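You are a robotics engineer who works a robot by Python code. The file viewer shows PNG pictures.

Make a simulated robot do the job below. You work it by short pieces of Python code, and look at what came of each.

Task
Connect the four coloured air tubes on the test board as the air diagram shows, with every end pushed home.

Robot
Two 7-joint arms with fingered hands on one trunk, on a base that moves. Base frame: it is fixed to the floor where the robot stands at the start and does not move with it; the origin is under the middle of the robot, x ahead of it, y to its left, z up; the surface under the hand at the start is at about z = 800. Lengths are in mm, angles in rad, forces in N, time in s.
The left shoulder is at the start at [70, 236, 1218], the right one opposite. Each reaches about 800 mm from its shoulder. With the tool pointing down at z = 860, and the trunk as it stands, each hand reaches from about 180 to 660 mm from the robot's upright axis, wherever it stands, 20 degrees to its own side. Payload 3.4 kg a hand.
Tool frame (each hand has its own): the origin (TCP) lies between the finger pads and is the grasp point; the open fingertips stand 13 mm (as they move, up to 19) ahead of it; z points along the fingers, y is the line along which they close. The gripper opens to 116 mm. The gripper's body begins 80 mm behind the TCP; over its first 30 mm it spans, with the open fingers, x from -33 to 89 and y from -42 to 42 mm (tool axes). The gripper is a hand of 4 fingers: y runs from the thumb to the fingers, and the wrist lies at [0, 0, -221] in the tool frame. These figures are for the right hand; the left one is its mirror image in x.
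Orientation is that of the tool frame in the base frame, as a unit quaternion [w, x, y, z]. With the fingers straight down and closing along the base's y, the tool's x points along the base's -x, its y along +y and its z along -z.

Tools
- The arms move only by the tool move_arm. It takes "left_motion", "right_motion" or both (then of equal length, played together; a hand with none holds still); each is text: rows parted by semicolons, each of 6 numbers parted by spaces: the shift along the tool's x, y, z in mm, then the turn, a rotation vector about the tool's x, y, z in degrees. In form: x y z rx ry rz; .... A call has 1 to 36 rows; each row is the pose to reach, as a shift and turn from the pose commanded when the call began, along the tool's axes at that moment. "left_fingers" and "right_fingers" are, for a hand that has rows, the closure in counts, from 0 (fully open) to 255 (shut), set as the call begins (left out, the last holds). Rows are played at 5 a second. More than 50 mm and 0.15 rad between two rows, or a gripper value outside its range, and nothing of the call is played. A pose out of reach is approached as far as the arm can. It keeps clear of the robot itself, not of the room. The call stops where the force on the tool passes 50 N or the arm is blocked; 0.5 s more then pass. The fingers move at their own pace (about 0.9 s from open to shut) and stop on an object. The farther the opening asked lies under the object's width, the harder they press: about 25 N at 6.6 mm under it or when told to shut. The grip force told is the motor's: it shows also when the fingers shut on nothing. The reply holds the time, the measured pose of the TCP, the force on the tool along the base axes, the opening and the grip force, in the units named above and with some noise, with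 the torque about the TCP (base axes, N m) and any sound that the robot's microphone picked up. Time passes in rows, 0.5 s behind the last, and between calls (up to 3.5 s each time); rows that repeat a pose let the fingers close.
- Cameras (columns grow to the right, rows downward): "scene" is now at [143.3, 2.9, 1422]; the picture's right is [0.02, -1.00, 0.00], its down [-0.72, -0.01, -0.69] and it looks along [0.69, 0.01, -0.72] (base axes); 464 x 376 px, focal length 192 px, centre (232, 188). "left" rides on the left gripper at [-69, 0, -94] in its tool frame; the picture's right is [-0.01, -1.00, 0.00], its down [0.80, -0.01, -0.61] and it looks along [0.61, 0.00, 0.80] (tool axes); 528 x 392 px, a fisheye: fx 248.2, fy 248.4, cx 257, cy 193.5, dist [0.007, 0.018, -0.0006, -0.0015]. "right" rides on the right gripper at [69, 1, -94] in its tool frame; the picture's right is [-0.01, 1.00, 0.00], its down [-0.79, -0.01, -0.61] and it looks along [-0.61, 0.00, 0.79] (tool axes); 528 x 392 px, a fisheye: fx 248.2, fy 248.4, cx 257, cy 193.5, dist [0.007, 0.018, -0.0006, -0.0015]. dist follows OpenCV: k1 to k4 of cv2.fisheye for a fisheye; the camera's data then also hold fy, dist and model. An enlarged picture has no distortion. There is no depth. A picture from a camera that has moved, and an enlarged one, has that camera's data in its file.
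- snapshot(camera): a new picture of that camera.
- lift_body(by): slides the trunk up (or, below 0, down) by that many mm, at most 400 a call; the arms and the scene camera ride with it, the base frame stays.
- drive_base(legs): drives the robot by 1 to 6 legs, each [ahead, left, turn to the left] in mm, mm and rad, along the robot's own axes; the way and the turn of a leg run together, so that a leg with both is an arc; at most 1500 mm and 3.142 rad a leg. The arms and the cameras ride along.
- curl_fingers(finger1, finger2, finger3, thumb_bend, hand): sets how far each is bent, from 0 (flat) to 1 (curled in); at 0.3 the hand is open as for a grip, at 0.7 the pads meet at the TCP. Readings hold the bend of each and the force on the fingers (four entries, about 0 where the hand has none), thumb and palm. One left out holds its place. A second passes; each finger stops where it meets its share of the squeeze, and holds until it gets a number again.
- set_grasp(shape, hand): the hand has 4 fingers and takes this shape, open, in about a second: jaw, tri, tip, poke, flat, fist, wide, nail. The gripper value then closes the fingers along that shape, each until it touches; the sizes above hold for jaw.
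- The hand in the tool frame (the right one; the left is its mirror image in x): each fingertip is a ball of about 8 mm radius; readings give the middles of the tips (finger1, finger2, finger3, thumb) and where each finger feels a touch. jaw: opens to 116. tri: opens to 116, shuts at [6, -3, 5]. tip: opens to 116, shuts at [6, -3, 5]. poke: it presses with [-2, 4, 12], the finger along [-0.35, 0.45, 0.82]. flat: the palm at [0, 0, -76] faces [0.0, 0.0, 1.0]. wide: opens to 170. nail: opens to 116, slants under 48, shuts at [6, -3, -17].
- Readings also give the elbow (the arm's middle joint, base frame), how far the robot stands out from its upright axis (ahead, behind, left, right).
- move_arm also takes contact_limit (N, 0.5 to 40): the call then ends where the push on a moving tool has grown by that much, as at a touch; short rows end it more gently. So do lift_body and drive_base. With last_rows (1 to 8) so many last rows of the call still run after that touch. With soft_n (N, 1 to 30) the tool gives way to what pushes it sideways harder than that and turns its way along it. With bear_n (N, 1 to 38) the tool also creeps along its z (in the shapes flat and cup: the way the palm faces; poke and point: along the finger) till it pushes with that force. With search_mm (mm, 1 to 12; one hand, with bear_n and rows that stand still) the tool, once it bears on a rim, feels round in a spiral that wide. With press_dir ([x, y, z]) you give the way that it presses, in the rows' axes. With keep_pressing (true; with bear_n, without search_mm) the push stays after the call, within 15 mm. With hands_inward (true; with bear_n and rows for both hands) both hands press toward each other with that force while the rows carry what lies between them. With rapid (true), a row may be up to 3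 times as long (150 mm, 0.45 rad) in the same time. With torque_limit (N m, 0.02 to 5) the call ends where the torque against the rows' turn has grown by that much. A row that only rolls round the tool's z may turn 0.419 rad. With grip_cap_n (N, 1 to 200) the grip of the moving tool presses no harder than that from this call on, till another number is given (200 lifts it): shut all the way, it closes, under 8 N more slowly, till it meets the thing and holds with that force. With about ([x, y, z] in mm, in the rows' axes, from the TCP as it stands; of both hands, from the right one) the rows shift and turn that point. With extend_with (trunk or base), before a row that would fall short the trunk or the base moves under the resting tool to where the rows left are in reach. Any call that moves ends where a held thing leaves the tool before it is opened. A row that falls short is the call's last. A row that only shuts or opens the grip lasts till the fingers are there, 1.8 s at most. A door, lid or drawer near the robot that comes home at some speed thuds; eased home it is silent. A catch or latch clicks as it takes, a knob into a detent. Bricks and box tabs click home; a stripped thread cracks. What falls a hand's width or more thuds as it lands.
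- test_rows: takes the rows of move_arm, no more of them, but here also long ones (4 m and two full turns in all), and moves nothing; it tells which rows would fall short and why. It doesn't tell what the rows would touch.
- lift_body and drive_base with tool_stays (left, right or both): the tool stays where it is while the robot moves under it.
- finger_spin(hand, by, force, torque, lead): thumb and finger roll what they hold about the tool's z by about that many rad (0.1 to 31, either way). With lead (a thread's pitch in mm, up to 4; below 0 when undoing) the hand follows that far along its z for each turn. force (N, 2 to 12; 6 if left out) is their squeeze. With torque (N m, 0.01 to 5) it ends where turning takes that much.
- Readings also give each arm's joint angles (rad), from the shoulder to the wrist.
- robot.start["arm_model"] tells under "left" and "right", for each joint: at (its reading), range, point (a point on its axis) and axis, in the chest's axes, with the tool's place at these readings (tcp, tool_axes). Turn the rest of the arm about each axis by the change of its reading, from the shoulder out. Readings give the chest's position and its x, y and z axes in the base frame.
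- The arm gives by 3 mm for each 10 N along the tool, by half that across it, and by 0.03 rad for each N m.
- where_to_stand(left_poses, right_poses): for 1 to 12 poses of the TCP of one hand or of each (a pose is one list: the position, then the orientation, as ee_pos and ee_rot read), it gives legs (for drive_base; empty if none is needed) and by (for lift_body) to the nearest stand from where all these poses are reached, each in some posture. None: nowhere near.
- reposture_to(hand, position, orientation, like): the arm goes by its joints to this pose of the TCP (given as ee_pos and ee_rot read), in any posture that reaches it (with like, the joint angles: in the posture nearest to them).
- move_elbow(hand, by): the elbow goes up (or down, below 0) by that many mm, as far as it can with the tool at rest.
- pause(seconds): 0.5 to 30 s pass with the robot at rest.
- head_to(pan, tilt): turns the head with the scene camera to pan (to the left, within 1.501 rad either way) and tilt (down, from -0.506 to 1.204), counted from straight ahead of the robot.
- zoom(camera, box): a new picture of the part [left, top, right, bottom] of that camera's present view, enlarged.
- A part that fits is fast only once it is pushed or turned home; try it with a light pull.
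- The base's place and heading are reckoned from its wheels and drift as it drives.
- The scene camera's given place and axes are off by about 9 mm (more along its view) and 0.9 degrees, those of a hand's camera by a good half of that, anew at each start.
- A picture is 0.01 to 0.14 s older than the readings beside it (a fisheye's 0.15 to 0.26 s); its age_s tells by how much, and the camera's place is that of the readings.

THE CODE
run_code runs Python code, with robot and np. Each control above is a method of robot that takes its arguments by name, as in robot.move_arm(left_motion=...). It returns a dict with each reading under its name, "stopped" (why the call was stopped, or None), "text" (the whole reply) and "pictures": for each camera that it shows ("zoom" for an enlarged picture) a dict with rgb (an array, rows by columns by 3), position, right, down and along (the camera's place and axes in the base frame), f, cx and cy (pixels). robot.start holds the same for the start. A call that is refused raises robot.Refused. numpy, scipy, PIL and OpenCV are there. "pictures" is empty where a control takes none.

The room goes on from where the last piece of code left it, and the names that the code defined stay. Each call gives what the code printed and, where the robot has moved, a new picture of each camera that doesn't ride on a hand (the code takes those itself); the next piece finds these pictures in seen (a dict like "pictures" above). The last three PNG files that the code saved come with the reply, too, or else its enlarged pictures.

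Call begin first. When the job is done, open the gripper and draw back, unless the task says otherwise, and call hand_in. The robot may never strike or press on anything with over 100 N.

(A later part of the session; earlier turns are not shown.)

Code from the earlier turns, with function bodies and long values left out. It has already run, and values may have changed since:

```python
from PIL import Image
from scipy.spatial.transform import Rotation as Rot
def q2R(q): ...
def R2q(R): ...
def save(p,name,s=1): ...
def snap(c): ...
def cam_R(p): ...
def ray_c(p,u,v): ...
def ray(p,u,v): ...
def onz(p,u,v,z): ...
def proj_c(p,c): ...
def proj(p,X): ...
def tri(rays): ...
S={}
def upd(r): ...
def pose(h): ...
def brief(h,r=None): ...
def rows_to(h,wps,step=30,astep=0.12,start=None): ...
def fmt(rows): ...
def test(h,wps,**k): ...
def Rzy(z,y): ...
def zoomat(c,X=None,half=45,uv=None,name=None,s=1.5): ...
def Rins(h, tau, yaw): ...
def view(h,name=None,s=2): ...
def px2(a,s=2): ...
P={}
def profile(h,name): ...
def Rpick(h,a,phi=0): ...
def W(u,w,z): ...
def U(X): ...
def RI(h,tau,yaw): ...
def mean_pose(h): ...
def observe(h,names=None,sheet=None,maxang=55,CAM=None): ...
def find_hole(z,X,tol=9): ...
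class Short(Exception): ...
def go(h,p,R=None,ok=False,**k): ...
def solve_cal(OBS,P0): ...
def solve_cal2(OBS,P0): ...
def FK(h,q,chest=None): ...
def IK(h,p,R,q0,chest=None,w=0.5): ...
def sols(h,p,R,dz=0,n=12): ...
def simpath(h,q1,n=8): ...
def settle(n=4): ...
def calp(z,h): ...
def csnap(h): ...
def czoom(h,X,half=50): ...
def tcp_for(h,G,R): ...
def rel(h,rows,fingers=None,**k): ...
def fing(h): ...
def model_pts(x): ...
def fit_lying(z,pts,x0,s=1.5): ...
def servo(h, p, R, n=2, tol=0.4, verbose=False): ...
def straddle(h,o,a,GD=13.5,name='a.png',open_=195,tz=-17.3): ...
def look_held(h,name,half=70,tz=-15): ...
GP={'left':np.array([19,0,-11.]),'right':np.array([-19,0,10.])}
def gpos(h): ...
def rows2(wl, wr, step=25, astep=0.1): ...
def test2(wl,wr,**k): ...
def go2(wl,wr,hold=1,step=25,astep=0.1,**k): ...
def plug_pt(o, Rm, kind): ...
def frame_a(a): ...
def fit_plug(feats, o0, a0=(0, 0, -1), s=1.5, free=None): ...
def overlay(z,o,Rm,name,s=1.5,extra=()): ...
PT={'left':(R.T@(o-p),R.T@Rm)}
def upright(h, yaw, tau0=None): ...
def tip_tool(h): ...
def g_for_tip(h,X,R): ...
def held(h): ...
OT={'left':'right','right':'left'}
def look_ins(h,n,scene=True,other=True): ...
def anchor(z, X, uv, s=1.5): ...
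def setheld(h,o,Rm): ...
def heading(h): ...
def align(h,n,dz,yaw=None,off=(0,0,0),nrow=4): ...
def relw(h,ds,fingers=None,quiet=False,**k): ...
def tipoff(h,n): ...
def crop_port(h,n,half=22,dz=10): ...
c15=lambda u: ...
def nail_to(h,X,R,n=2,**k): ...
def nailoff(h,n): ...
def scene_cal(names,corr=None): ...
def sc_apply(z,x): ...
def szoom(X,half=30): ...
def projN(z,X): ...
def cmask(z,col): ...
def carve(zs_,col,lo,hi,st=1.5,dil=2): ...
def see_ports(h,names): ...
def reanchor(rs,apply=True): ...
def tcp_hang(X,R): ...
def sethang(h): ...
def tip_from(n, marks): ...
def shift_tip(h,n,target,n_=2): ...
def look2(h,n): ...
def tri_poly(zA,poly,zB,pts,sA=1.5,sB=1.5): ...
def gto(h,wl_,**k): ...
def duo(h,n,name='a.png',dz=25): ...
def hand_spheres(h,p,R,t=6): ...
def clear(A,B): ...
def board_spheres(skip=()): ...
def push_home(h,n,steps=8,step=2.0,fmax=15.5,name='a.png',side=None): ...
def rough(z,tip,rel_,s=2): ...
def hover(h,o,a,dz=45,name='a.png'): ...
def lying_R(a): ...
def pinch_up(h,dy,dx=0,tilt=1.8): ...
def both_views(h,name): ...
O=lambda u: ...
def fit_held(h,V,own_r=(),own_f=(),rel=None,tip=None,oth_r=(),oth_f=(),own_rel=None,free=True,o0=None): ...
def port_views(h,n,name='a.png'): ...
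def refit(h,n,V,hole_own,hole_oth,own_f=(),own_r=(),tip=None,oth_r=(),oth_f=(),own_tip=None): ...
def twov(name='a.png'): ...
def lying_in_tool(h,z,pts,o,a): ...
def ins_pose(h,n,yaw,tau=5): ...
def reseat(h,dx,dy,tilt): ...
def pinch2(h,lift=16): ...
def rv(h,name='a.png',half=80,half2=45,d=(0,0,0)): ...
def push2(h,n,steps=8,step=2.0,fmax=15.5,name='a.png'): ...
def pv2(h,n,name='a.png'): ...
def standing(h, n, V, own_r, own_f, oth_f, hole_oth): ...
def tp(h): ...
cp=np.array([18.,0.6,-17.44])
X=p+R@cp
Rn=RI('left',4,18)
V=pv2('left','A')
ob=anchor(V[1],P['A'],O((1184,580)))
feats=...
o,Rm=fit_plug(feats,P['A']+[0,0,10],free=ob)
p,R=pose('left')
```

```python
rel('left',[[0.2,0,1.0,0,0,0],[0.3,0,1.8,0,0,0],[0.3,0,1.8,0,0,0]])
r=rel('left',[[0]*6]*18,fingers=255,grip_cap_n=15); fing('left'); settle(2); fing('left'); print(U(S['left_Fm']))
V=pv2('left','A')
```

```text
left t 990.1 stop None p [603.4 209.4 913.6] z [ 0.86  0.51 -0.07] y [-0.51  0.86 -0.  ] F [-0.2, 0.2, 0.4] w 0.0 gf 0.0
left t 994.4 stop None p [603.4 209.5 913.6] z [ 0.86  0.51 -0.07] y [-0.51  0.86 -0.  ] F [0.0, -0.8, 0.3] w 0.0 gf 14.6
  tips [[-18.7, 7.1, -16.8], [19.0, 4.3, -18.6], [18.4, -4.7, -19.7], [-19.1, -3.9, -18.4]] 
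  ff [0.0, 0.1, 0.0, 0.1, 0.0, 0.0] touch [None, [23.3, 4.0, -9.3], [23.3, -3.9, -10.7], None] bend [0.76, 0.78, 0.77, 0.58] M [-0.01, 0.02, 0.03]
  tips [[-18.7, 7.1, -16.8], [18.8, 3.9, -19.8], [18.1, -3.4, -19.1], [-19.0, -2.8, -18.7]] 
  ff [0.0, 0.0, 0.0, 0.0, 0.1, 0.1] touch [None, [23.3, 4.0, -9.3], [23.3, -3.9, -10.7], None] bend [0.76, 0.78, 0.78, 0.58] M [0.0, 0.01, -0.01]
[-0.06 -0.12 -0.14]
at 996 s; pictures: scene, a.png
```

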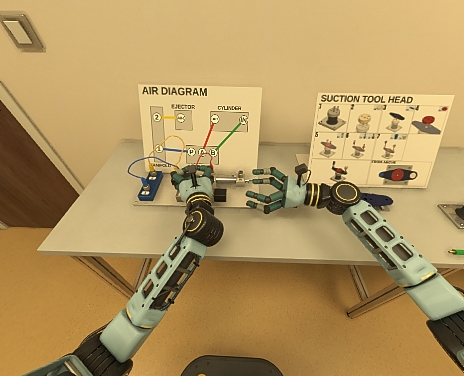

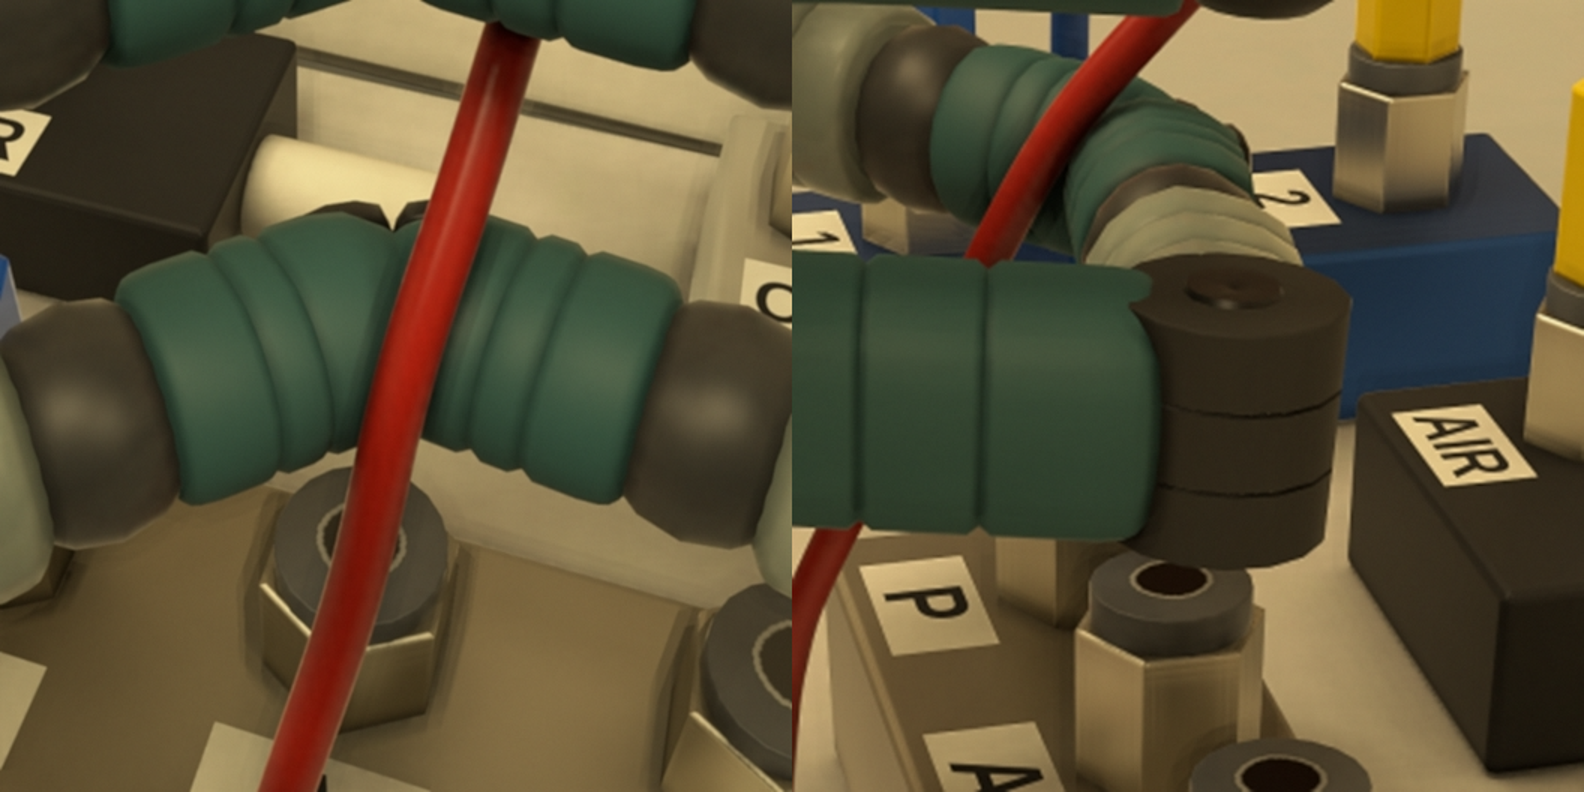

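```python
twov('a.png'); save(czoom('right',P['A']+W(-20,0,10),half=75),'b.png',1.5); save(szoom(P['A']+W(-30,0,0),45),'c.png',1.5)
```

```text
at 999 s; pictures: a.png, b.png, c.png
```

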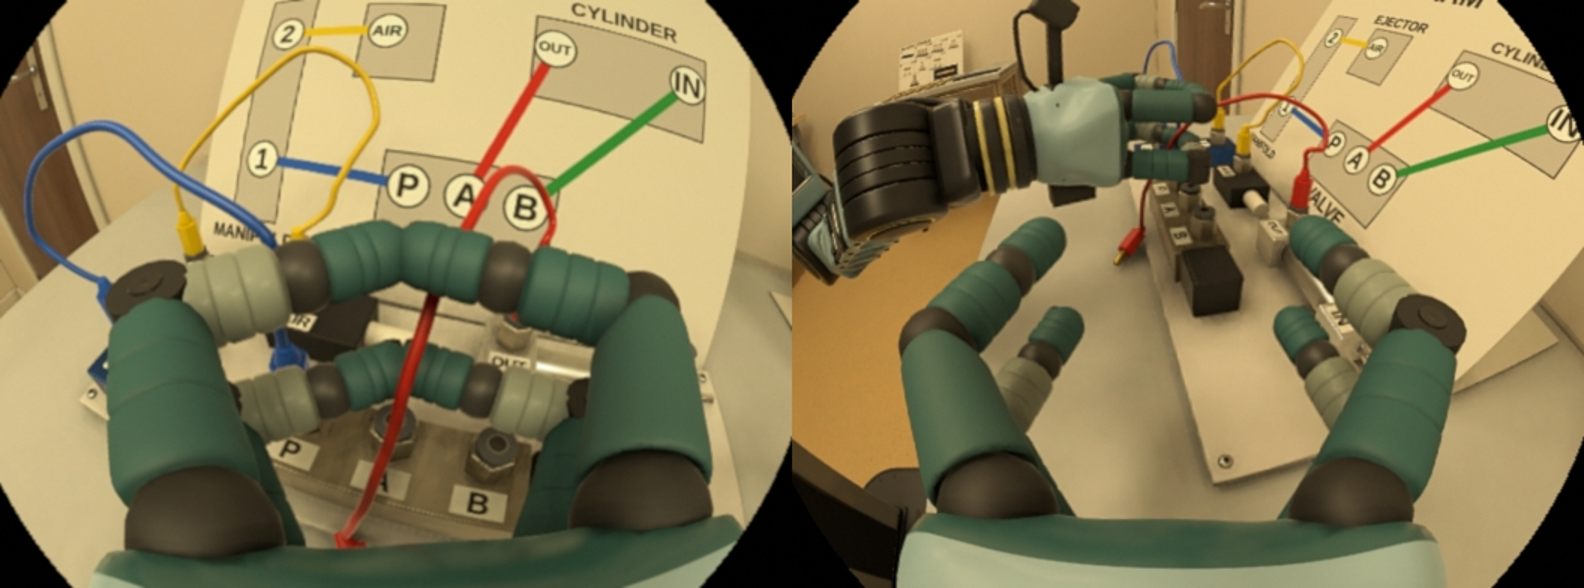

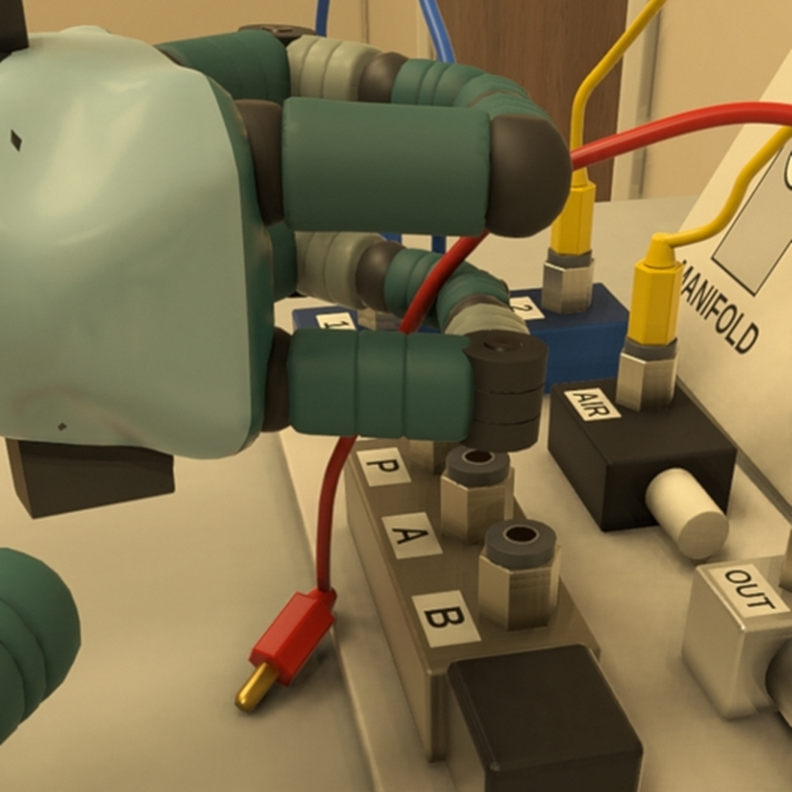

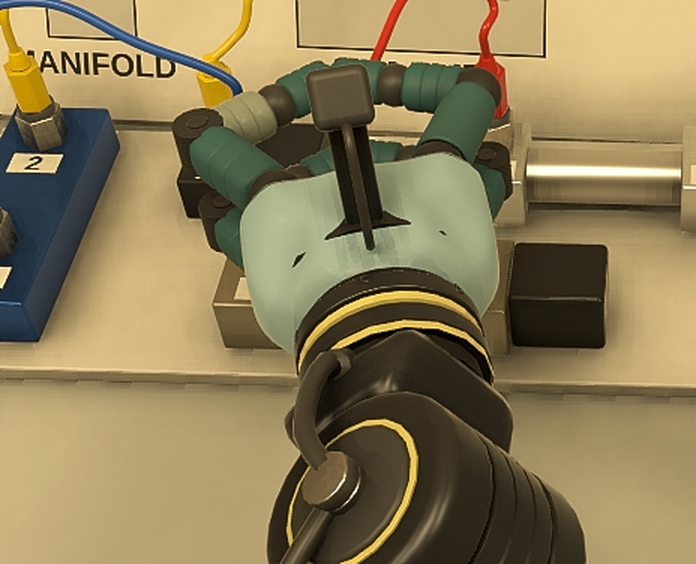

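```python
gto('right',[(W(540,-170,930),RI('right',8,62))],step=15,astep=0.06)
gto('left',[(W(610,60,915),RI('left',10,15)),(W(590,45,935),RI('left',25,5))],step=6,astep=0.05,contact_limit=4)
r=upd(robot.move_elbow(hand='left',by=110)); print(S['left_joint angles'],U(np.array(S['left_elbow'])))
twov('a.png')
print(test('left',[(W(570,30,950)-RI('left',60,-10)@GP['left'],RI('left',60,-10))],step=10,astep=0.06))
```

```text
right [ 537.96 -169.95  927.65] [0.428, 0.979, -0.614, 2.04, 1.929, -0.45, 0.691] [ 203.7  -529.55  951.7 ] None
left [590.68  46.21 936.32] [0.318, 0.03, -0.461, 2.128, -0.391, -1.395, 2.035] [221.6  156.96 839.6 ] None
[0.838, 0.606, -0.997, 2.128, 0.01, -1.531, 2.714] [298.95 293.89 940.9 ]
every row is in reach
left fingertips at the last pose, as now bent (base frame): [[584.0, 162.0, 969.0], [550.0, 157.0, 952.0], [551.0, 149.0, 951.0], [584.0, 152.0, 970.0]]
at 1009 s; pictures: scene, a.png
```

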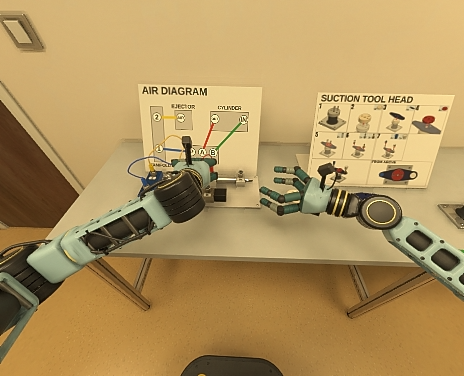

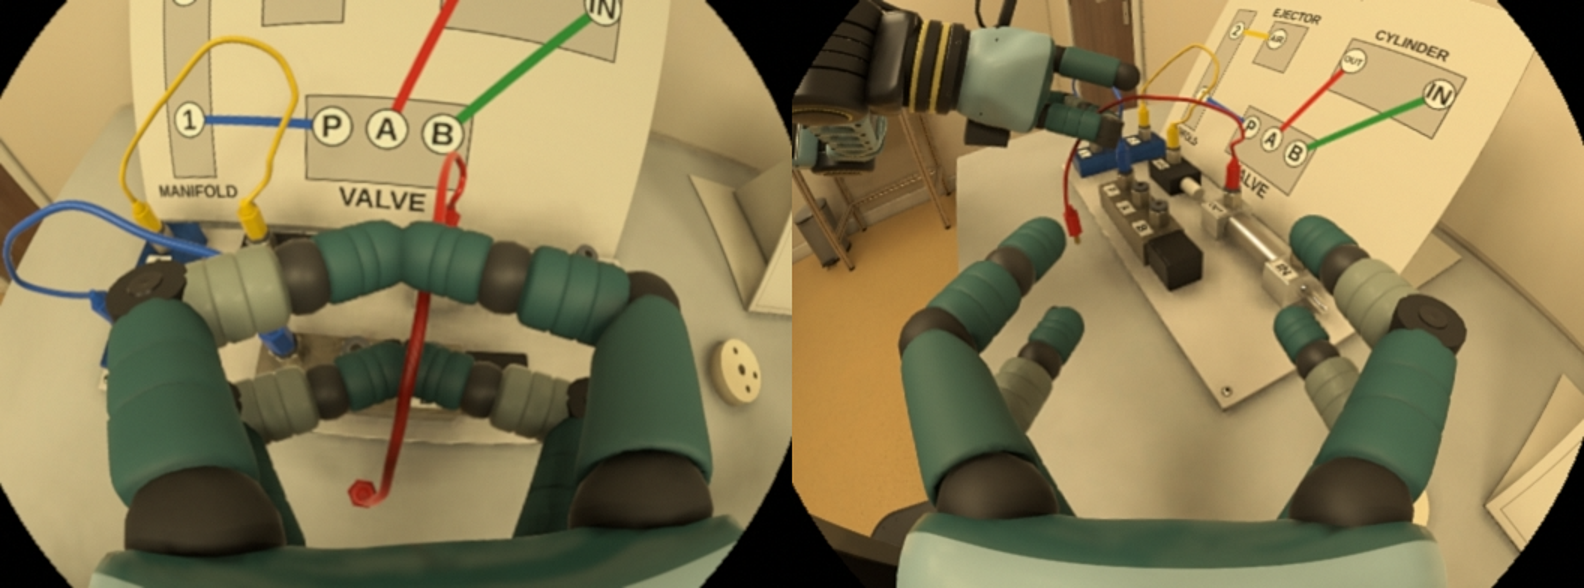

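```python
gto('left',[(W(572,35,958),RI('left',52,-10))],step=6,astep=0.06,contact_limit=4); settle(3)
twov('b.png')
X0=W(535,38,875); a=czoom('right',X0,half=60); b=czoom('left',X0,half=70)
Image.fromarray(np.hstack([a['rgb'],b['rgb']]).astype(np.uint8)).resize((1584,792),Image.BICUBIC).save('a.png'); V=(a,b)
```

```text
left [573.33  33.01 958.52] [1.025, 0.534, -0.819, 1.962, 0.712, -1.702, 2.356] [332.26 282.99 976.3 ] None
at 1019 s; pictures: scene, b.png, a.png
```

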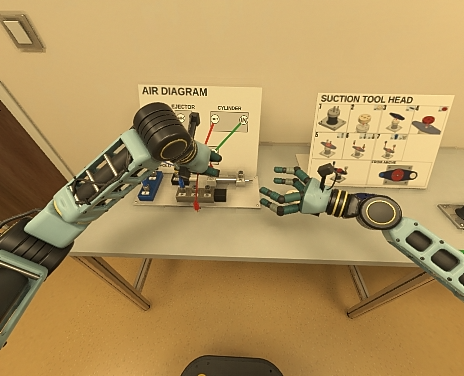

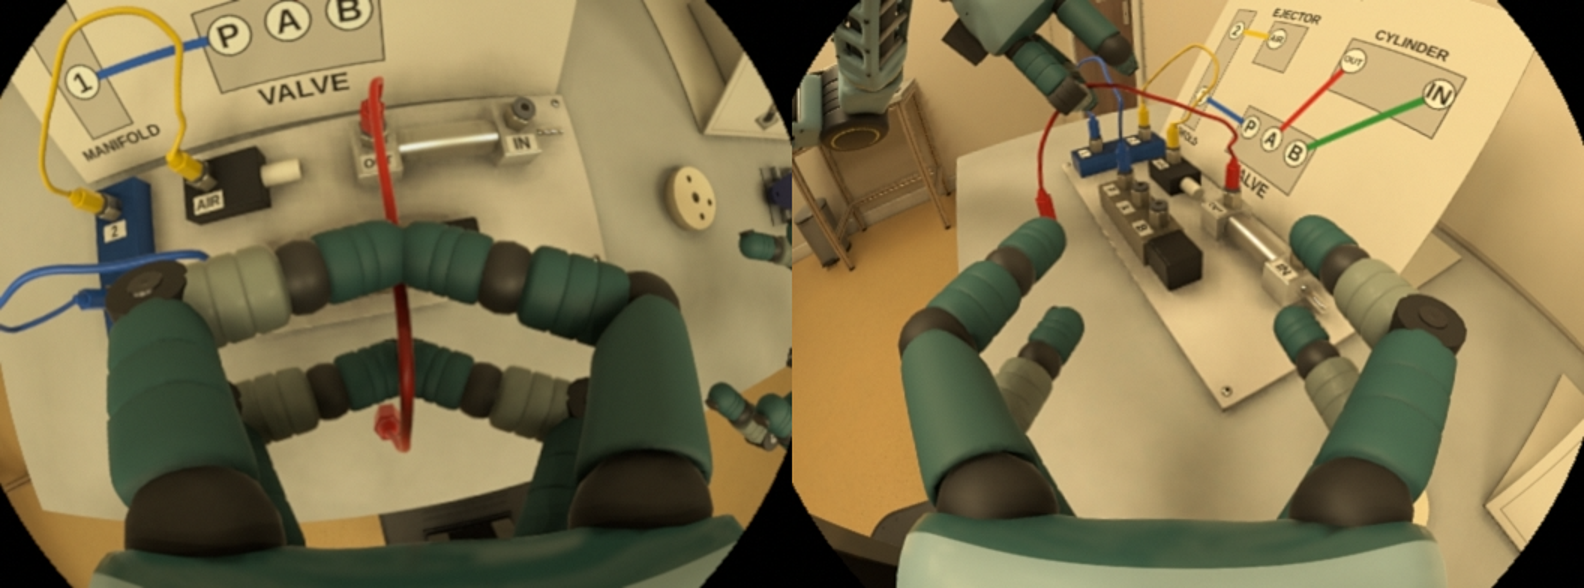

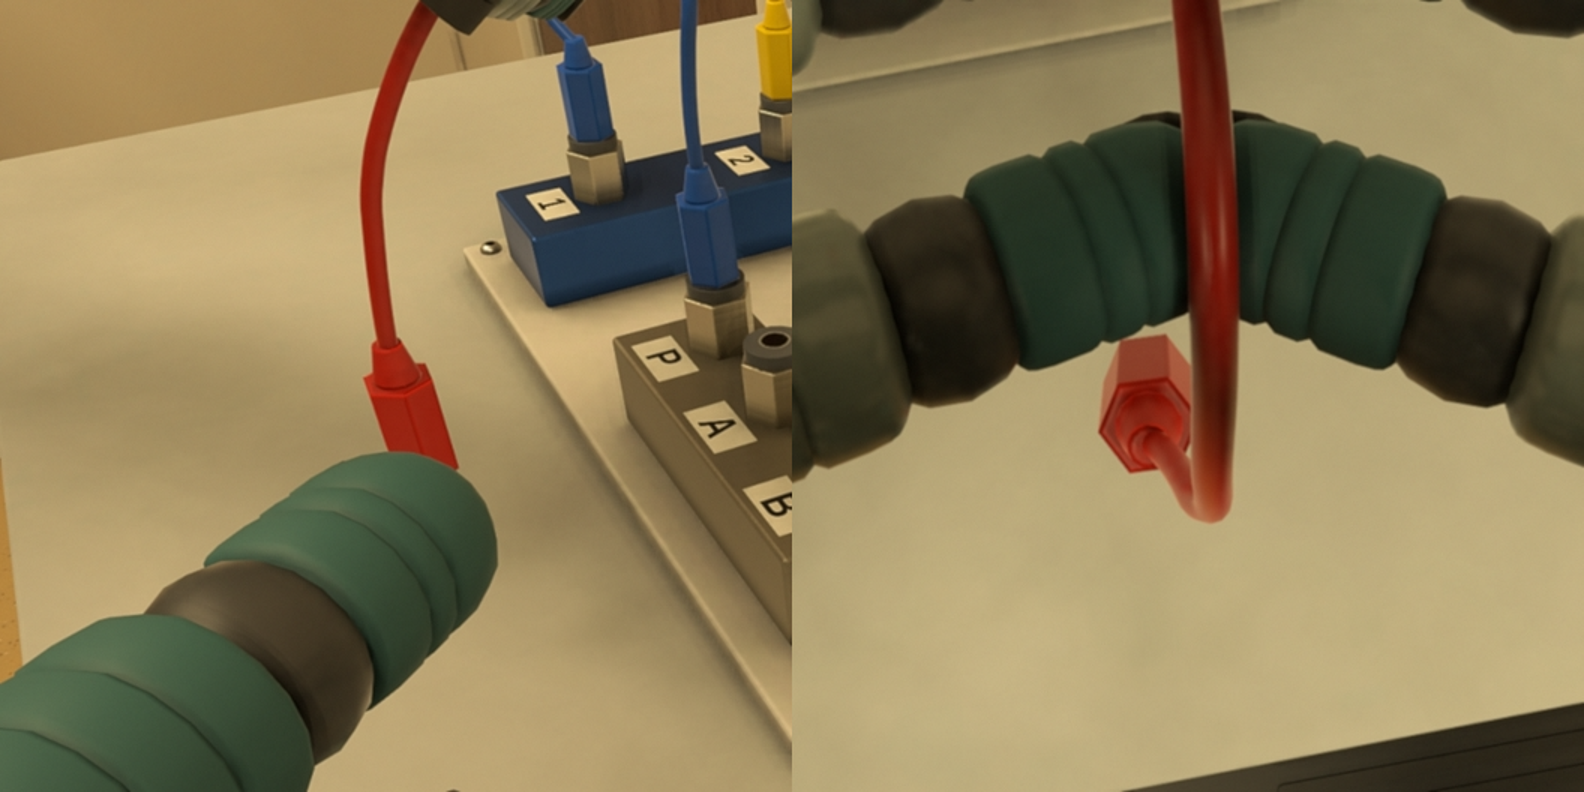

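```python
X,e=tri([ray(a,*px2((388,343),1.5)),ray(b,*px2(O((1141,447)),1.5))]); print(U(X),e)
feats=[(a,'r',u) for u in [(364,378),(426,364)]]+[(a,'f',(458,467)),(a,'rel',(388,343))]+[(b,'r',O(u)) for u in [(1099,428),(1131,471),(1115,388),(1166,383)]]+[(b,'f',O(u)) for u in[(1119,341),(1166,336),(1103,378)]]+[(b,'rel',O((1141,447)))]
oH,RH=fit_plug(feats,X-[0,0,30],free=b); cone=oH-RH[:,2]*27.5; print(U(cone))
tb=tri_poly(b,[O(u) for u in [(1141,447),(1170,470),(1195,505),(1212,515),(1213,440),(1214,300)]],a,[(378,280),(372,220),(376,160),(392,90)])
for yaw in (30,40,50):
    R=RI('right',5,yaw); p=cone-R@np.array([-19,0,-16.5]); print(yaw,clear(hand_spheres('right',p,R,21),hand_spheres('left',*pose('left'),5)),clear(hand_spheres('right',p,R,21),board_spheres()),[ (R.T@(x-p)).round(0) for x in tb[:3]],R.T@RH[:,2])
```

```text
[530.55  45.44 893.04] [0.13681853092888346, 0.13681853092882487]
fit res [0.5 0.4 1.6 0.8 2.6 3.3 1.9 2.4 1.2 1.  2.2 2.9] view off [-0.34 -0.74 -0.7 ] tip [530.09  44.51 848.52] axis [-0.01 -0.02 -1.  ] tilt 1.5
[530.41  45.52 890.21]
(378, 280) -> [421. 476.] [531.97  36.23 910.55] res 0.0 right tool [ -10.98 -103.92  161.81]
(372, 220) -> [396. 495.] [534.5   39.36 920.62] res 0.0 right tool [  -0.43 -103.2   164.27]
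(376, 160) -> [400. 501.] [538.37  38.71 931.37] res 0.0 right tool [ 10.4  -99.51 163.93]
(392, 90) -> [391. 488.] [544.66  39.12 942.47] res 0.0 right tool [ 21.88 -94.2  165.6 ]
30 (21.9, 'up+', 'lo-') (65.8, 'lo+k', 'valve') [array([  1.,   9., -22.]), array([ 11.,   7., -19.]), array([ 22.,  10., -17.])] [-1.    0.02  0.07]
40 (18.8, 'up+', 'lo-') (57.9, 'lo+k', 'valve') [array([  1.,   8., -23.]), array([ 11.,   7., -20.]), array([ 22.,  10., -18.])] [-1.    0.01  0.07]
50 (16.1, 'up+', 'lo-') (52.1, 'lo+k', 'valve') [array([  1.,   7., -24.]), array([ 11.,   7., -21.]), array([ 22.,  10., -20.])] [-1.    0.01  0.06]
at 1019 s; pictures: none, as the robot has not moved
```

```python
Rg=RI('right',-1,42)@Rot.from_rotvec([0,0,np.radians(8)]).as_matrix(); pg=cone-Rg@np.array([-19,0,-16.5])
print([(Rg.T@(x-pg)).round(0) for x in tb[:3]], clear(hand_spheres('right',pg,Rg,23),hand_spheres('left',*pose('left'),5)))
r=upd(robot.move_elbow(hand='right',by=-70)); print(S['right_joint angles'],U(np.array(S['right_elbow'])))
wps=[(pg-Rg[:,2]*55,Rg)]
t=test('right',wps+[(pg,Rg)],step=20,astep=0.08); print(t.split('\n')[0])
if 'fall short' not in t:
    go('right',wps[0][0],Rg,step=15,astep=0.06,fingers=180,quiet=True,contact_limit=4); settle(2); print(S['right_joint angles'],U(np.array(S['right_elbow'])))
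    go('right',pg-Rg[:,2]*4,Rg,step=6,quiet=True,contact_limit=3); settle(3); fing('right')
    def hv(h,X,name='a.png',h1=85,h2=70):
        a=czoom(h,X,half=h1); b=czoom(OT[h],X,half=h2)
        Image.fromarray(np.hstack([a['rgb'],b['rgb']]).astype(np.uint8)).resize((1584,792),Image.BICUBIC).save(name); return a,b
    V=hv('right',cone); save(szoom(cone,30),'b.png',1.5)
```

```text
[array([  2.,   5., -21.]), array([ 12.,   3., -17.]), array([ 23.,   5., -14.])] (23.7, 'up+', 'lo-')
[0.206, 0.661, -0.269, 2.042, 1.604, -0.763, 0.799] [ 185.11 -476.55  876.2 ]
every row is in reach
[-0.19, -0.079, -0.595, 2.077, 0.368, -0.422, 1.199] [  83.59 -275.05  817.3 ]
  tips [[19.1, 25.2, -17.0], [-19.1, 24.9, -17.2], [-19.5, -25.4, -16.7], [18.7, -23.3, -16.5]] 
  ff [0.1, 0.0, 0.0, 0.0, 0.0, 0.0] touch [None, [-18.9, 2.5, 2.6], [-18.5, -11.4, 6.3], None] bend [0.62, 0.62, 0.62, 0.48] M [0.0, -0.01, -0.01]
at 1037 s; pictures: scene, a.png, b.png
```

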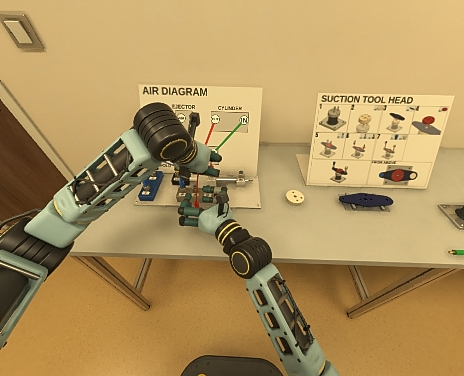

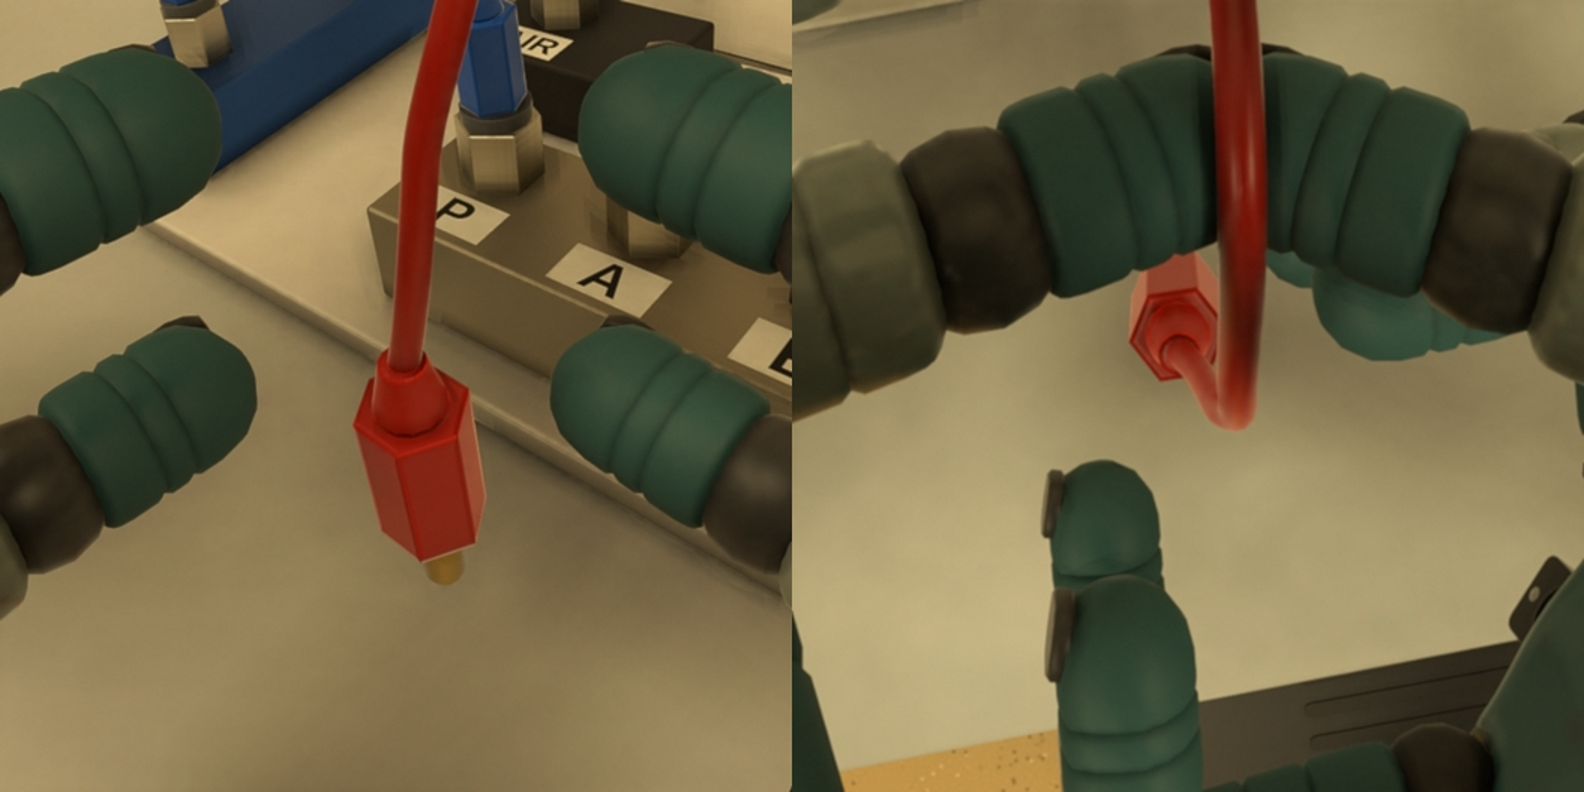

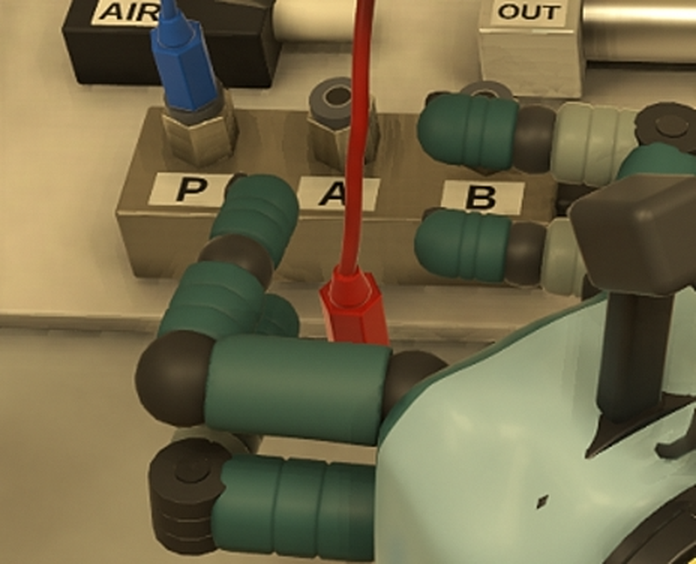

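```python
a,b=V; p,R=pose('right'); tips=S['right_tips']; print(tips)
print(proj(b,p+R@tips[2])*1.5+[792,0],proj(b,p+R@tips[3])*1.5+[792,0],proj(a,p+R@tips[2])*1.5,proj(a,p+R@tips[1])*1.5)
bb=anchor(b,p+R@tips[2],O((1106,516)))
feats=[(a,'r',u) for u in [(354,425),(398,458),(455,439),(469,390)]]+[(a,'f',u) for u in[(381,529),(421,561),(473,545),(485,497)]]+[(a,'tip',(446,570))]+[(bb,'r',O(u)) for u in [(1130,337),(1162,380),(1146,295),(1197,289)]]+[(bb,'rel',O((1174,355)))]
oH,RH=fit_plug(feats,oH); print('cone in tool',R.T@(oH-RH[:,2]*27.7-p),R.T@RH[:,2])
o1,R1=fit_plug(feats[:9],oH); print('own only',R.T@(o1-R1[:,2]*27.7-p),R.T@R1[:,2])
```

```text
[[ 19.1  25.2 -17. ]
 [-19.1  24.9 -17.2]
 [-19.5 -25.4 -16.7]
 [ 18.7 -23.3 -16.5]]
[1103.06  531.68] [1130.99  658.06] [177.88 407.75] [612.38 408.25]
anchor shift [-1.8   0.25  0.92]
fit res [5.1 6.  4.6 6.  1.8 0.8 1.7 1.8 1.  2.  3.9 3.1 4.1 5.8] view off [0. 0. 0.] tip [531.9   46.21 846.77] axis [ 0.03 -0.   -1.  ] tilt 1.9
cone in tool [-20.57  -0.17 -11.34] [-0.99  0.16  0.  ]
fit res [0.3 1.1 0.6 0.5 0.3 0.5 0.6 0.3 0.4] view off [0. 0. 0.] tip [531.91  46.7  846.34] axis [ 0.01  0.03 -1.  ] tilt 1.6
own only [-20.83   1.09 -11.11] [-0.99  0.13  0.01]
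at 1037 s; pictures: none, as the robot has not moved
```

```python
tgt=p+R@np.array([-2.0,0.6,5.8])
go('right',tgt,R,step=2,hold=2,quiet=True); settle(3); print(R.T@(pose('right')[0]-tgt))
V=hv('right',cone)
```

```text
[ 0.61 -0.26 -0.99]
at 1044 s; pictures: scene, a.png
```

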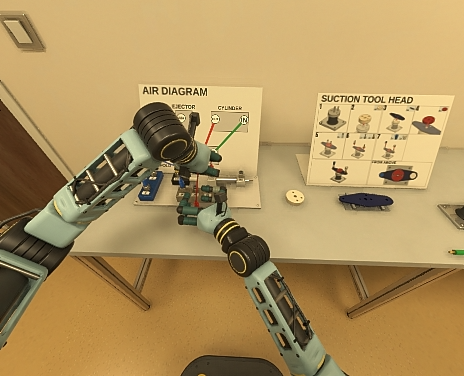

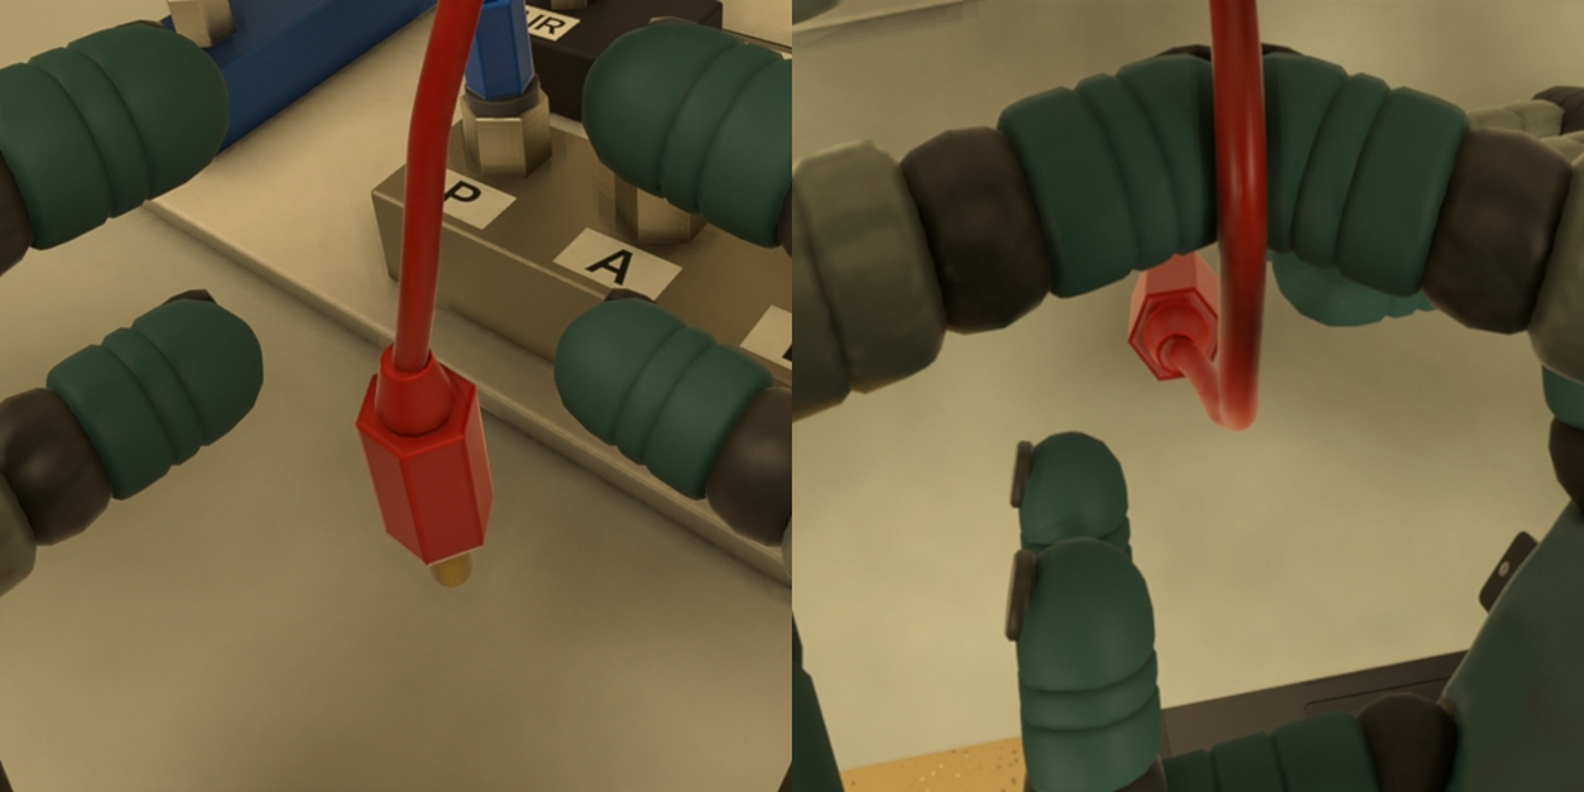

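```python
a,b=V; p,R=pose('right'); tips=S['right_tips']
bb=anchor(b,p+R@tips[2],O((1074,487)))
feats=[(a,'r',u) for u in [(357,423),(402,458),(461,438),(475,387)]]+[(a,'f',u) for u in[(386,532),(427,564),(483,546),(493,497)]]+[(a,'tip',(452,571))]+[(bb,'r',O(u)) for u in [(1129,337),(1161,380),(1146,295),(1197,289)]]+[(bb,'rel',O((1174,355)))]
oH,RH=fit_plug(feats,oH); print('cone in tool',R.T@(oH-RH[:,2]*27.7-p),R.T@RH[:,2])
o1,R1=fit_plug(feats[:9],oH); print('own only',R.T@(o1-R1[:,2]*27.7-p),R.T@R1[:,2])
```

```text
anchor shift [-2.12 -0.71  0.99]
fit res [4.9 5.2 3.7 5.1 0.8 0.8 1.2 2.4 1.8 2.5 4.  3.3 4.7 5.4] view off [0. 0. 0.] tip [531.41  45.   847.48] axis [ 0.03 -0.01 -1.  ] tilt 1.6
cone in tool [-18.39  -0.11 -16.85] [-0.99  0.16 -0.01]
fit res [1.  0.8 0.9 0.2 0.6 0.3 0.8 0.8 0.6] view off [0. 0. 0.] tip [531.55  45.65 846.59] axis [ 0.    0.01 -1.  ] tilt 0.7
own only [-19.14   0.99 -16.25] [-0.99  0.13 -0.01]
at 1044 s; pictures: none, as the robot has not moved
```

```python
rel('right',[[0]*6]*12,fingers=255,grip_cap_n=15); fing('right'); settle(2); fing('right')
V=hv('right',cone-[0,0,8],h1=75)
```

```text
right t 1050.3 stop None p [519.2 173.2 908. ] z [0.57 0.82 0.02] y [ 0.81 -0.57 -0.14] F [1.2, -0.6, 2.4] w 0.0 gf 6.9
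  tips [[19.6, 9.5, -16.5], [-18.8, 9.3, -17.1], [-19.1, -9.4, -16.1], [18.1, -6.0, -16.9]] 
  ff [0.0, 8.0, 7.8, 0.1, 0.0, 0.0] touch [None, [-19.7, 3.9, -18.9], [-20.0, -3.5, -18.1], None] bend [0.74, 0.74, 0.75, 0.54] M [-0.01, 0.04, 0.01]
  tips [[19.6, 9.5, -16.5], [-18.8, 9.3, -17.1], [-19.1, -9.4, -16.1], [18.1, -6.0, -16.9]] 
  ff [0.0, 7.9, 7.9, 0.0, 0.0, 0.0] touch [None, [-20.0, 4.0, -18.2], [-20.6, -3.3, -18.2], None] bend [0.74, 0.74, 0.75, 0.54] M [-0.01, 0.06, 0.0]
at 1052 s; pictures: scene, a.png
```

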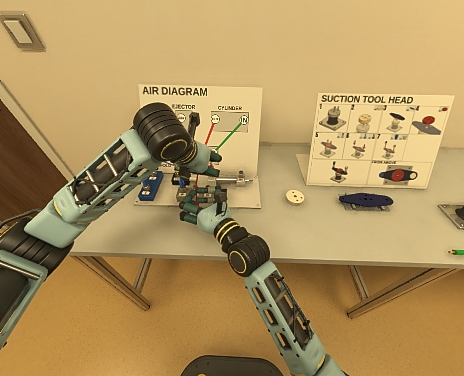

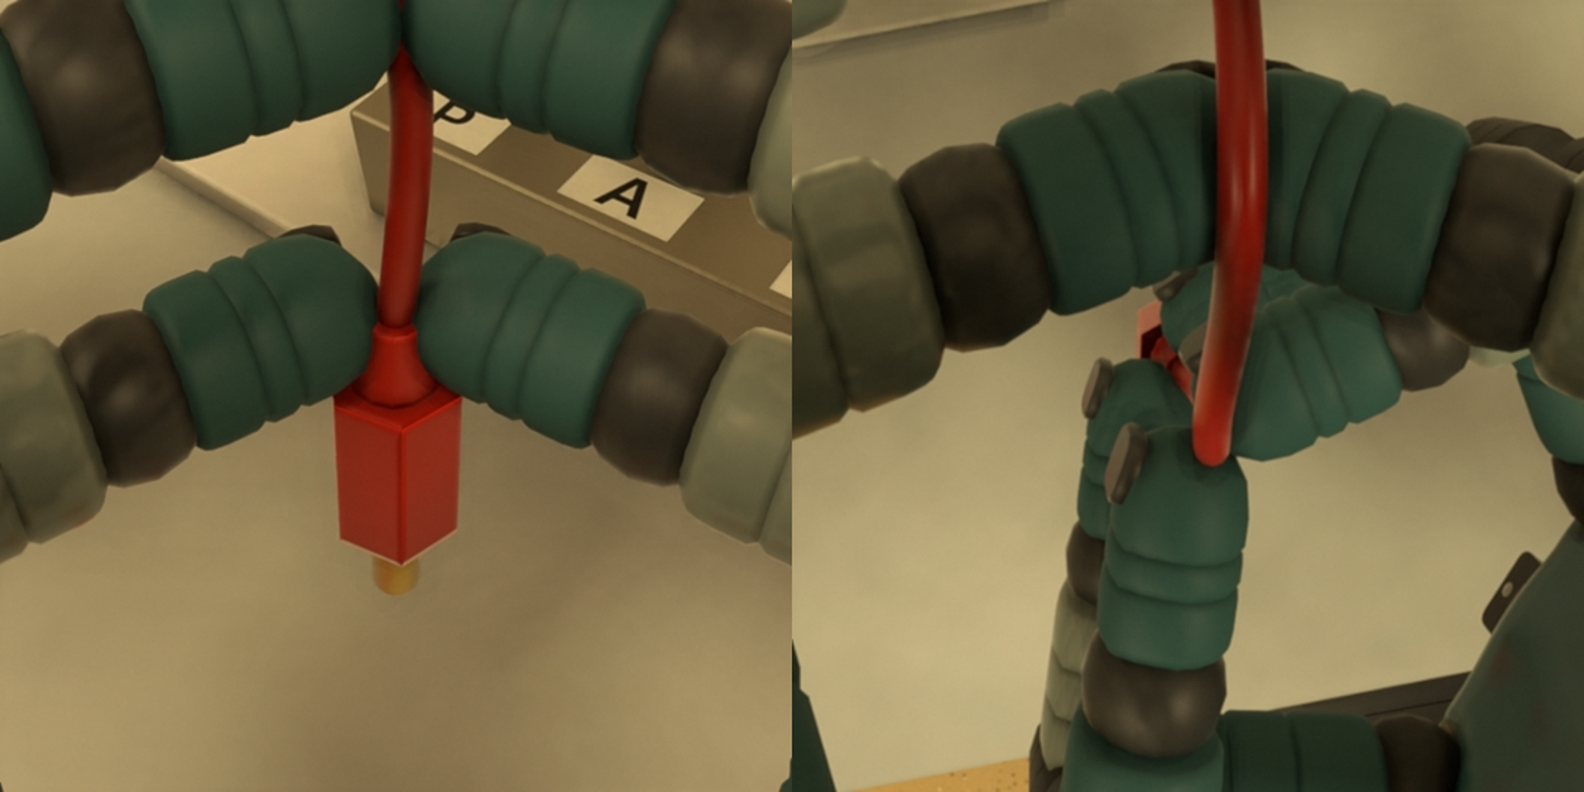

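```python
print(S['right_Fm'],S['left_Fm'])
rel('left',[[0]*6]*5,fingers=170)
relw('left',[W(-0.1*d,0.1*d,d) for d in (6,14,25,40,55)],contact_limit=3); fing('right')
twov('a.png')
```

```text
[1.1  0.01 1.01] [-0.52  0.01 -1.62]
left t 1056.6 stop None p [576.6 160.3 956.9] z [ 0.61  0.03 -0.79] y [-0.04  1.    0.  ] F [-0.2, -0.1, -0.7] w 38.1 gf 0.1
  tips [[19.6, 9.5, -16.5], [-18.8, 9.3, -17.1], [-19.1, -9.4, -16.1], [18.1, -6.0, -16.9]] 
  ff [0.0, 8.1, 7.9, 0.0, 0.0, 0.1] touch [None, [-20.2, 4.1, -18.4], [-20.2, -4.1, -18.3], None] bend [0.75, 0.74, 0.75, 0.54] M [-0.03, -0.02, -0.05]
at 1059 s; pictures: scene, a.png
```

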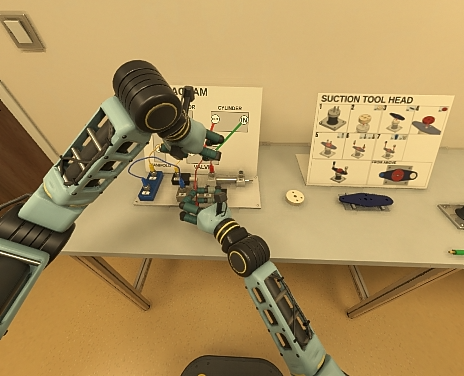

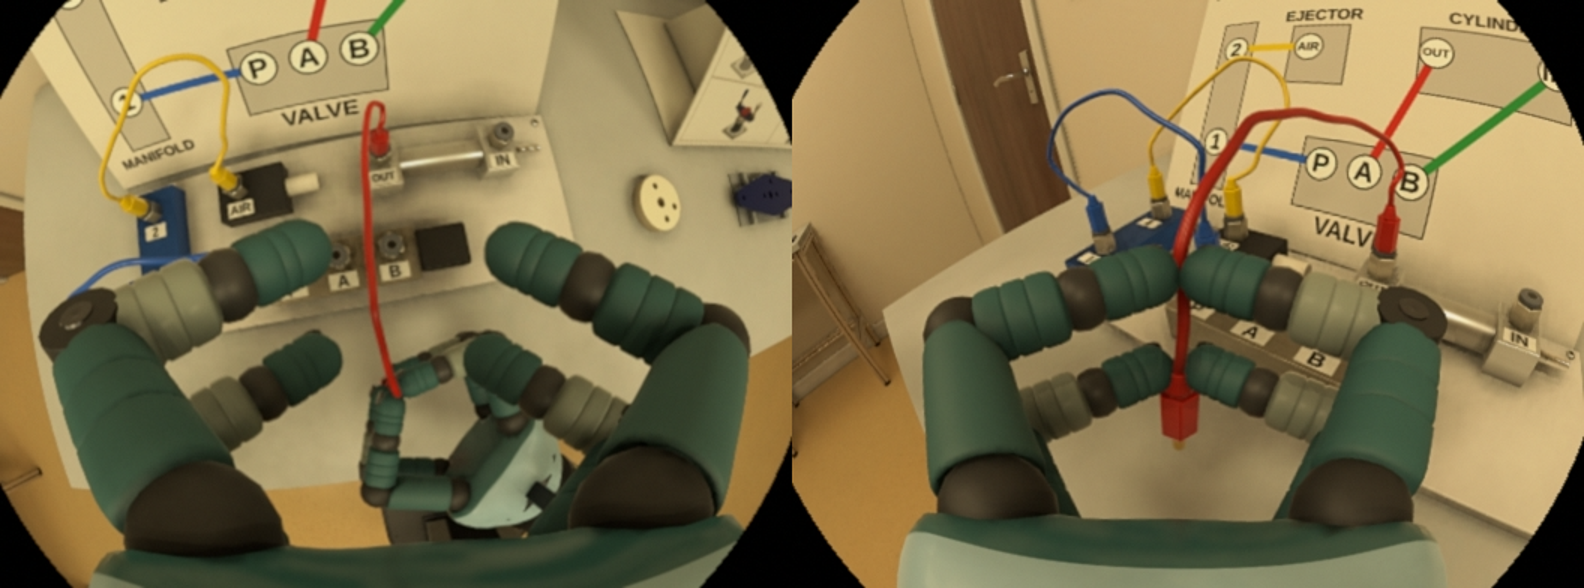

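```python
gto('left',[(W(520,150,1010),RI('left',45,-35)),(W(510,200,950),RI('left',25,-55))],step=20,astep=0.08,fingers=110)
r=upd(robot.move_elbow(hand='left',by=-70)); print(S['left_joint angles'],U(np.array(S['left_elbow'])))
gto('left',[(W(515,200,905),RI('left',12,-55))],step=15,astep=0.06)
gto('right',[(W(560,55,920),RI('right',2,40))],step=8,astep=0.04); settle(3); fing('right')
V=both_views('right','a.png')
```

```text
left [510.95 200.67 949.18] [-0.021, 0.871, 0.309, 2.044, 1.735, -1.183, 0.86] [134.81 376.05 919.5 ] None
[0.206, 0.401, 0.438, 2.044, 1.401, -1.644, 0.862] [184.89 276.37 852.8 ]
left [515.56 199.6  904.56] [0.084, 0.237, 0.515, 1.946, 1.496, -1.536, 0.581] [158.12 237.72 830.  ] None
right [559.92  55.11 920.01] [0.202, -0.131, -0.675, 1.819, 0.026, -0.52, 1.573] [ 190.07 -259.31  830.4 ] None
  tips [[19.6, 9.5, -16.5], [-18.8, 9.3, -17.1], [-19.1, -9.4, -16.1], [18.1, -6.0, -16.9]] 
  ff [0.0, 7.5, 7.4, 0.0, 0.0, 0.0] touch [None, [-20.1, 4.2, -17.9], [-20.1, -4.1, -17.5], None] bend [0.75, 0.74, 0.75, 0.54] M [0.0, 0.04, 0.03]
at 1069 s; pictures: scene, a.png
```

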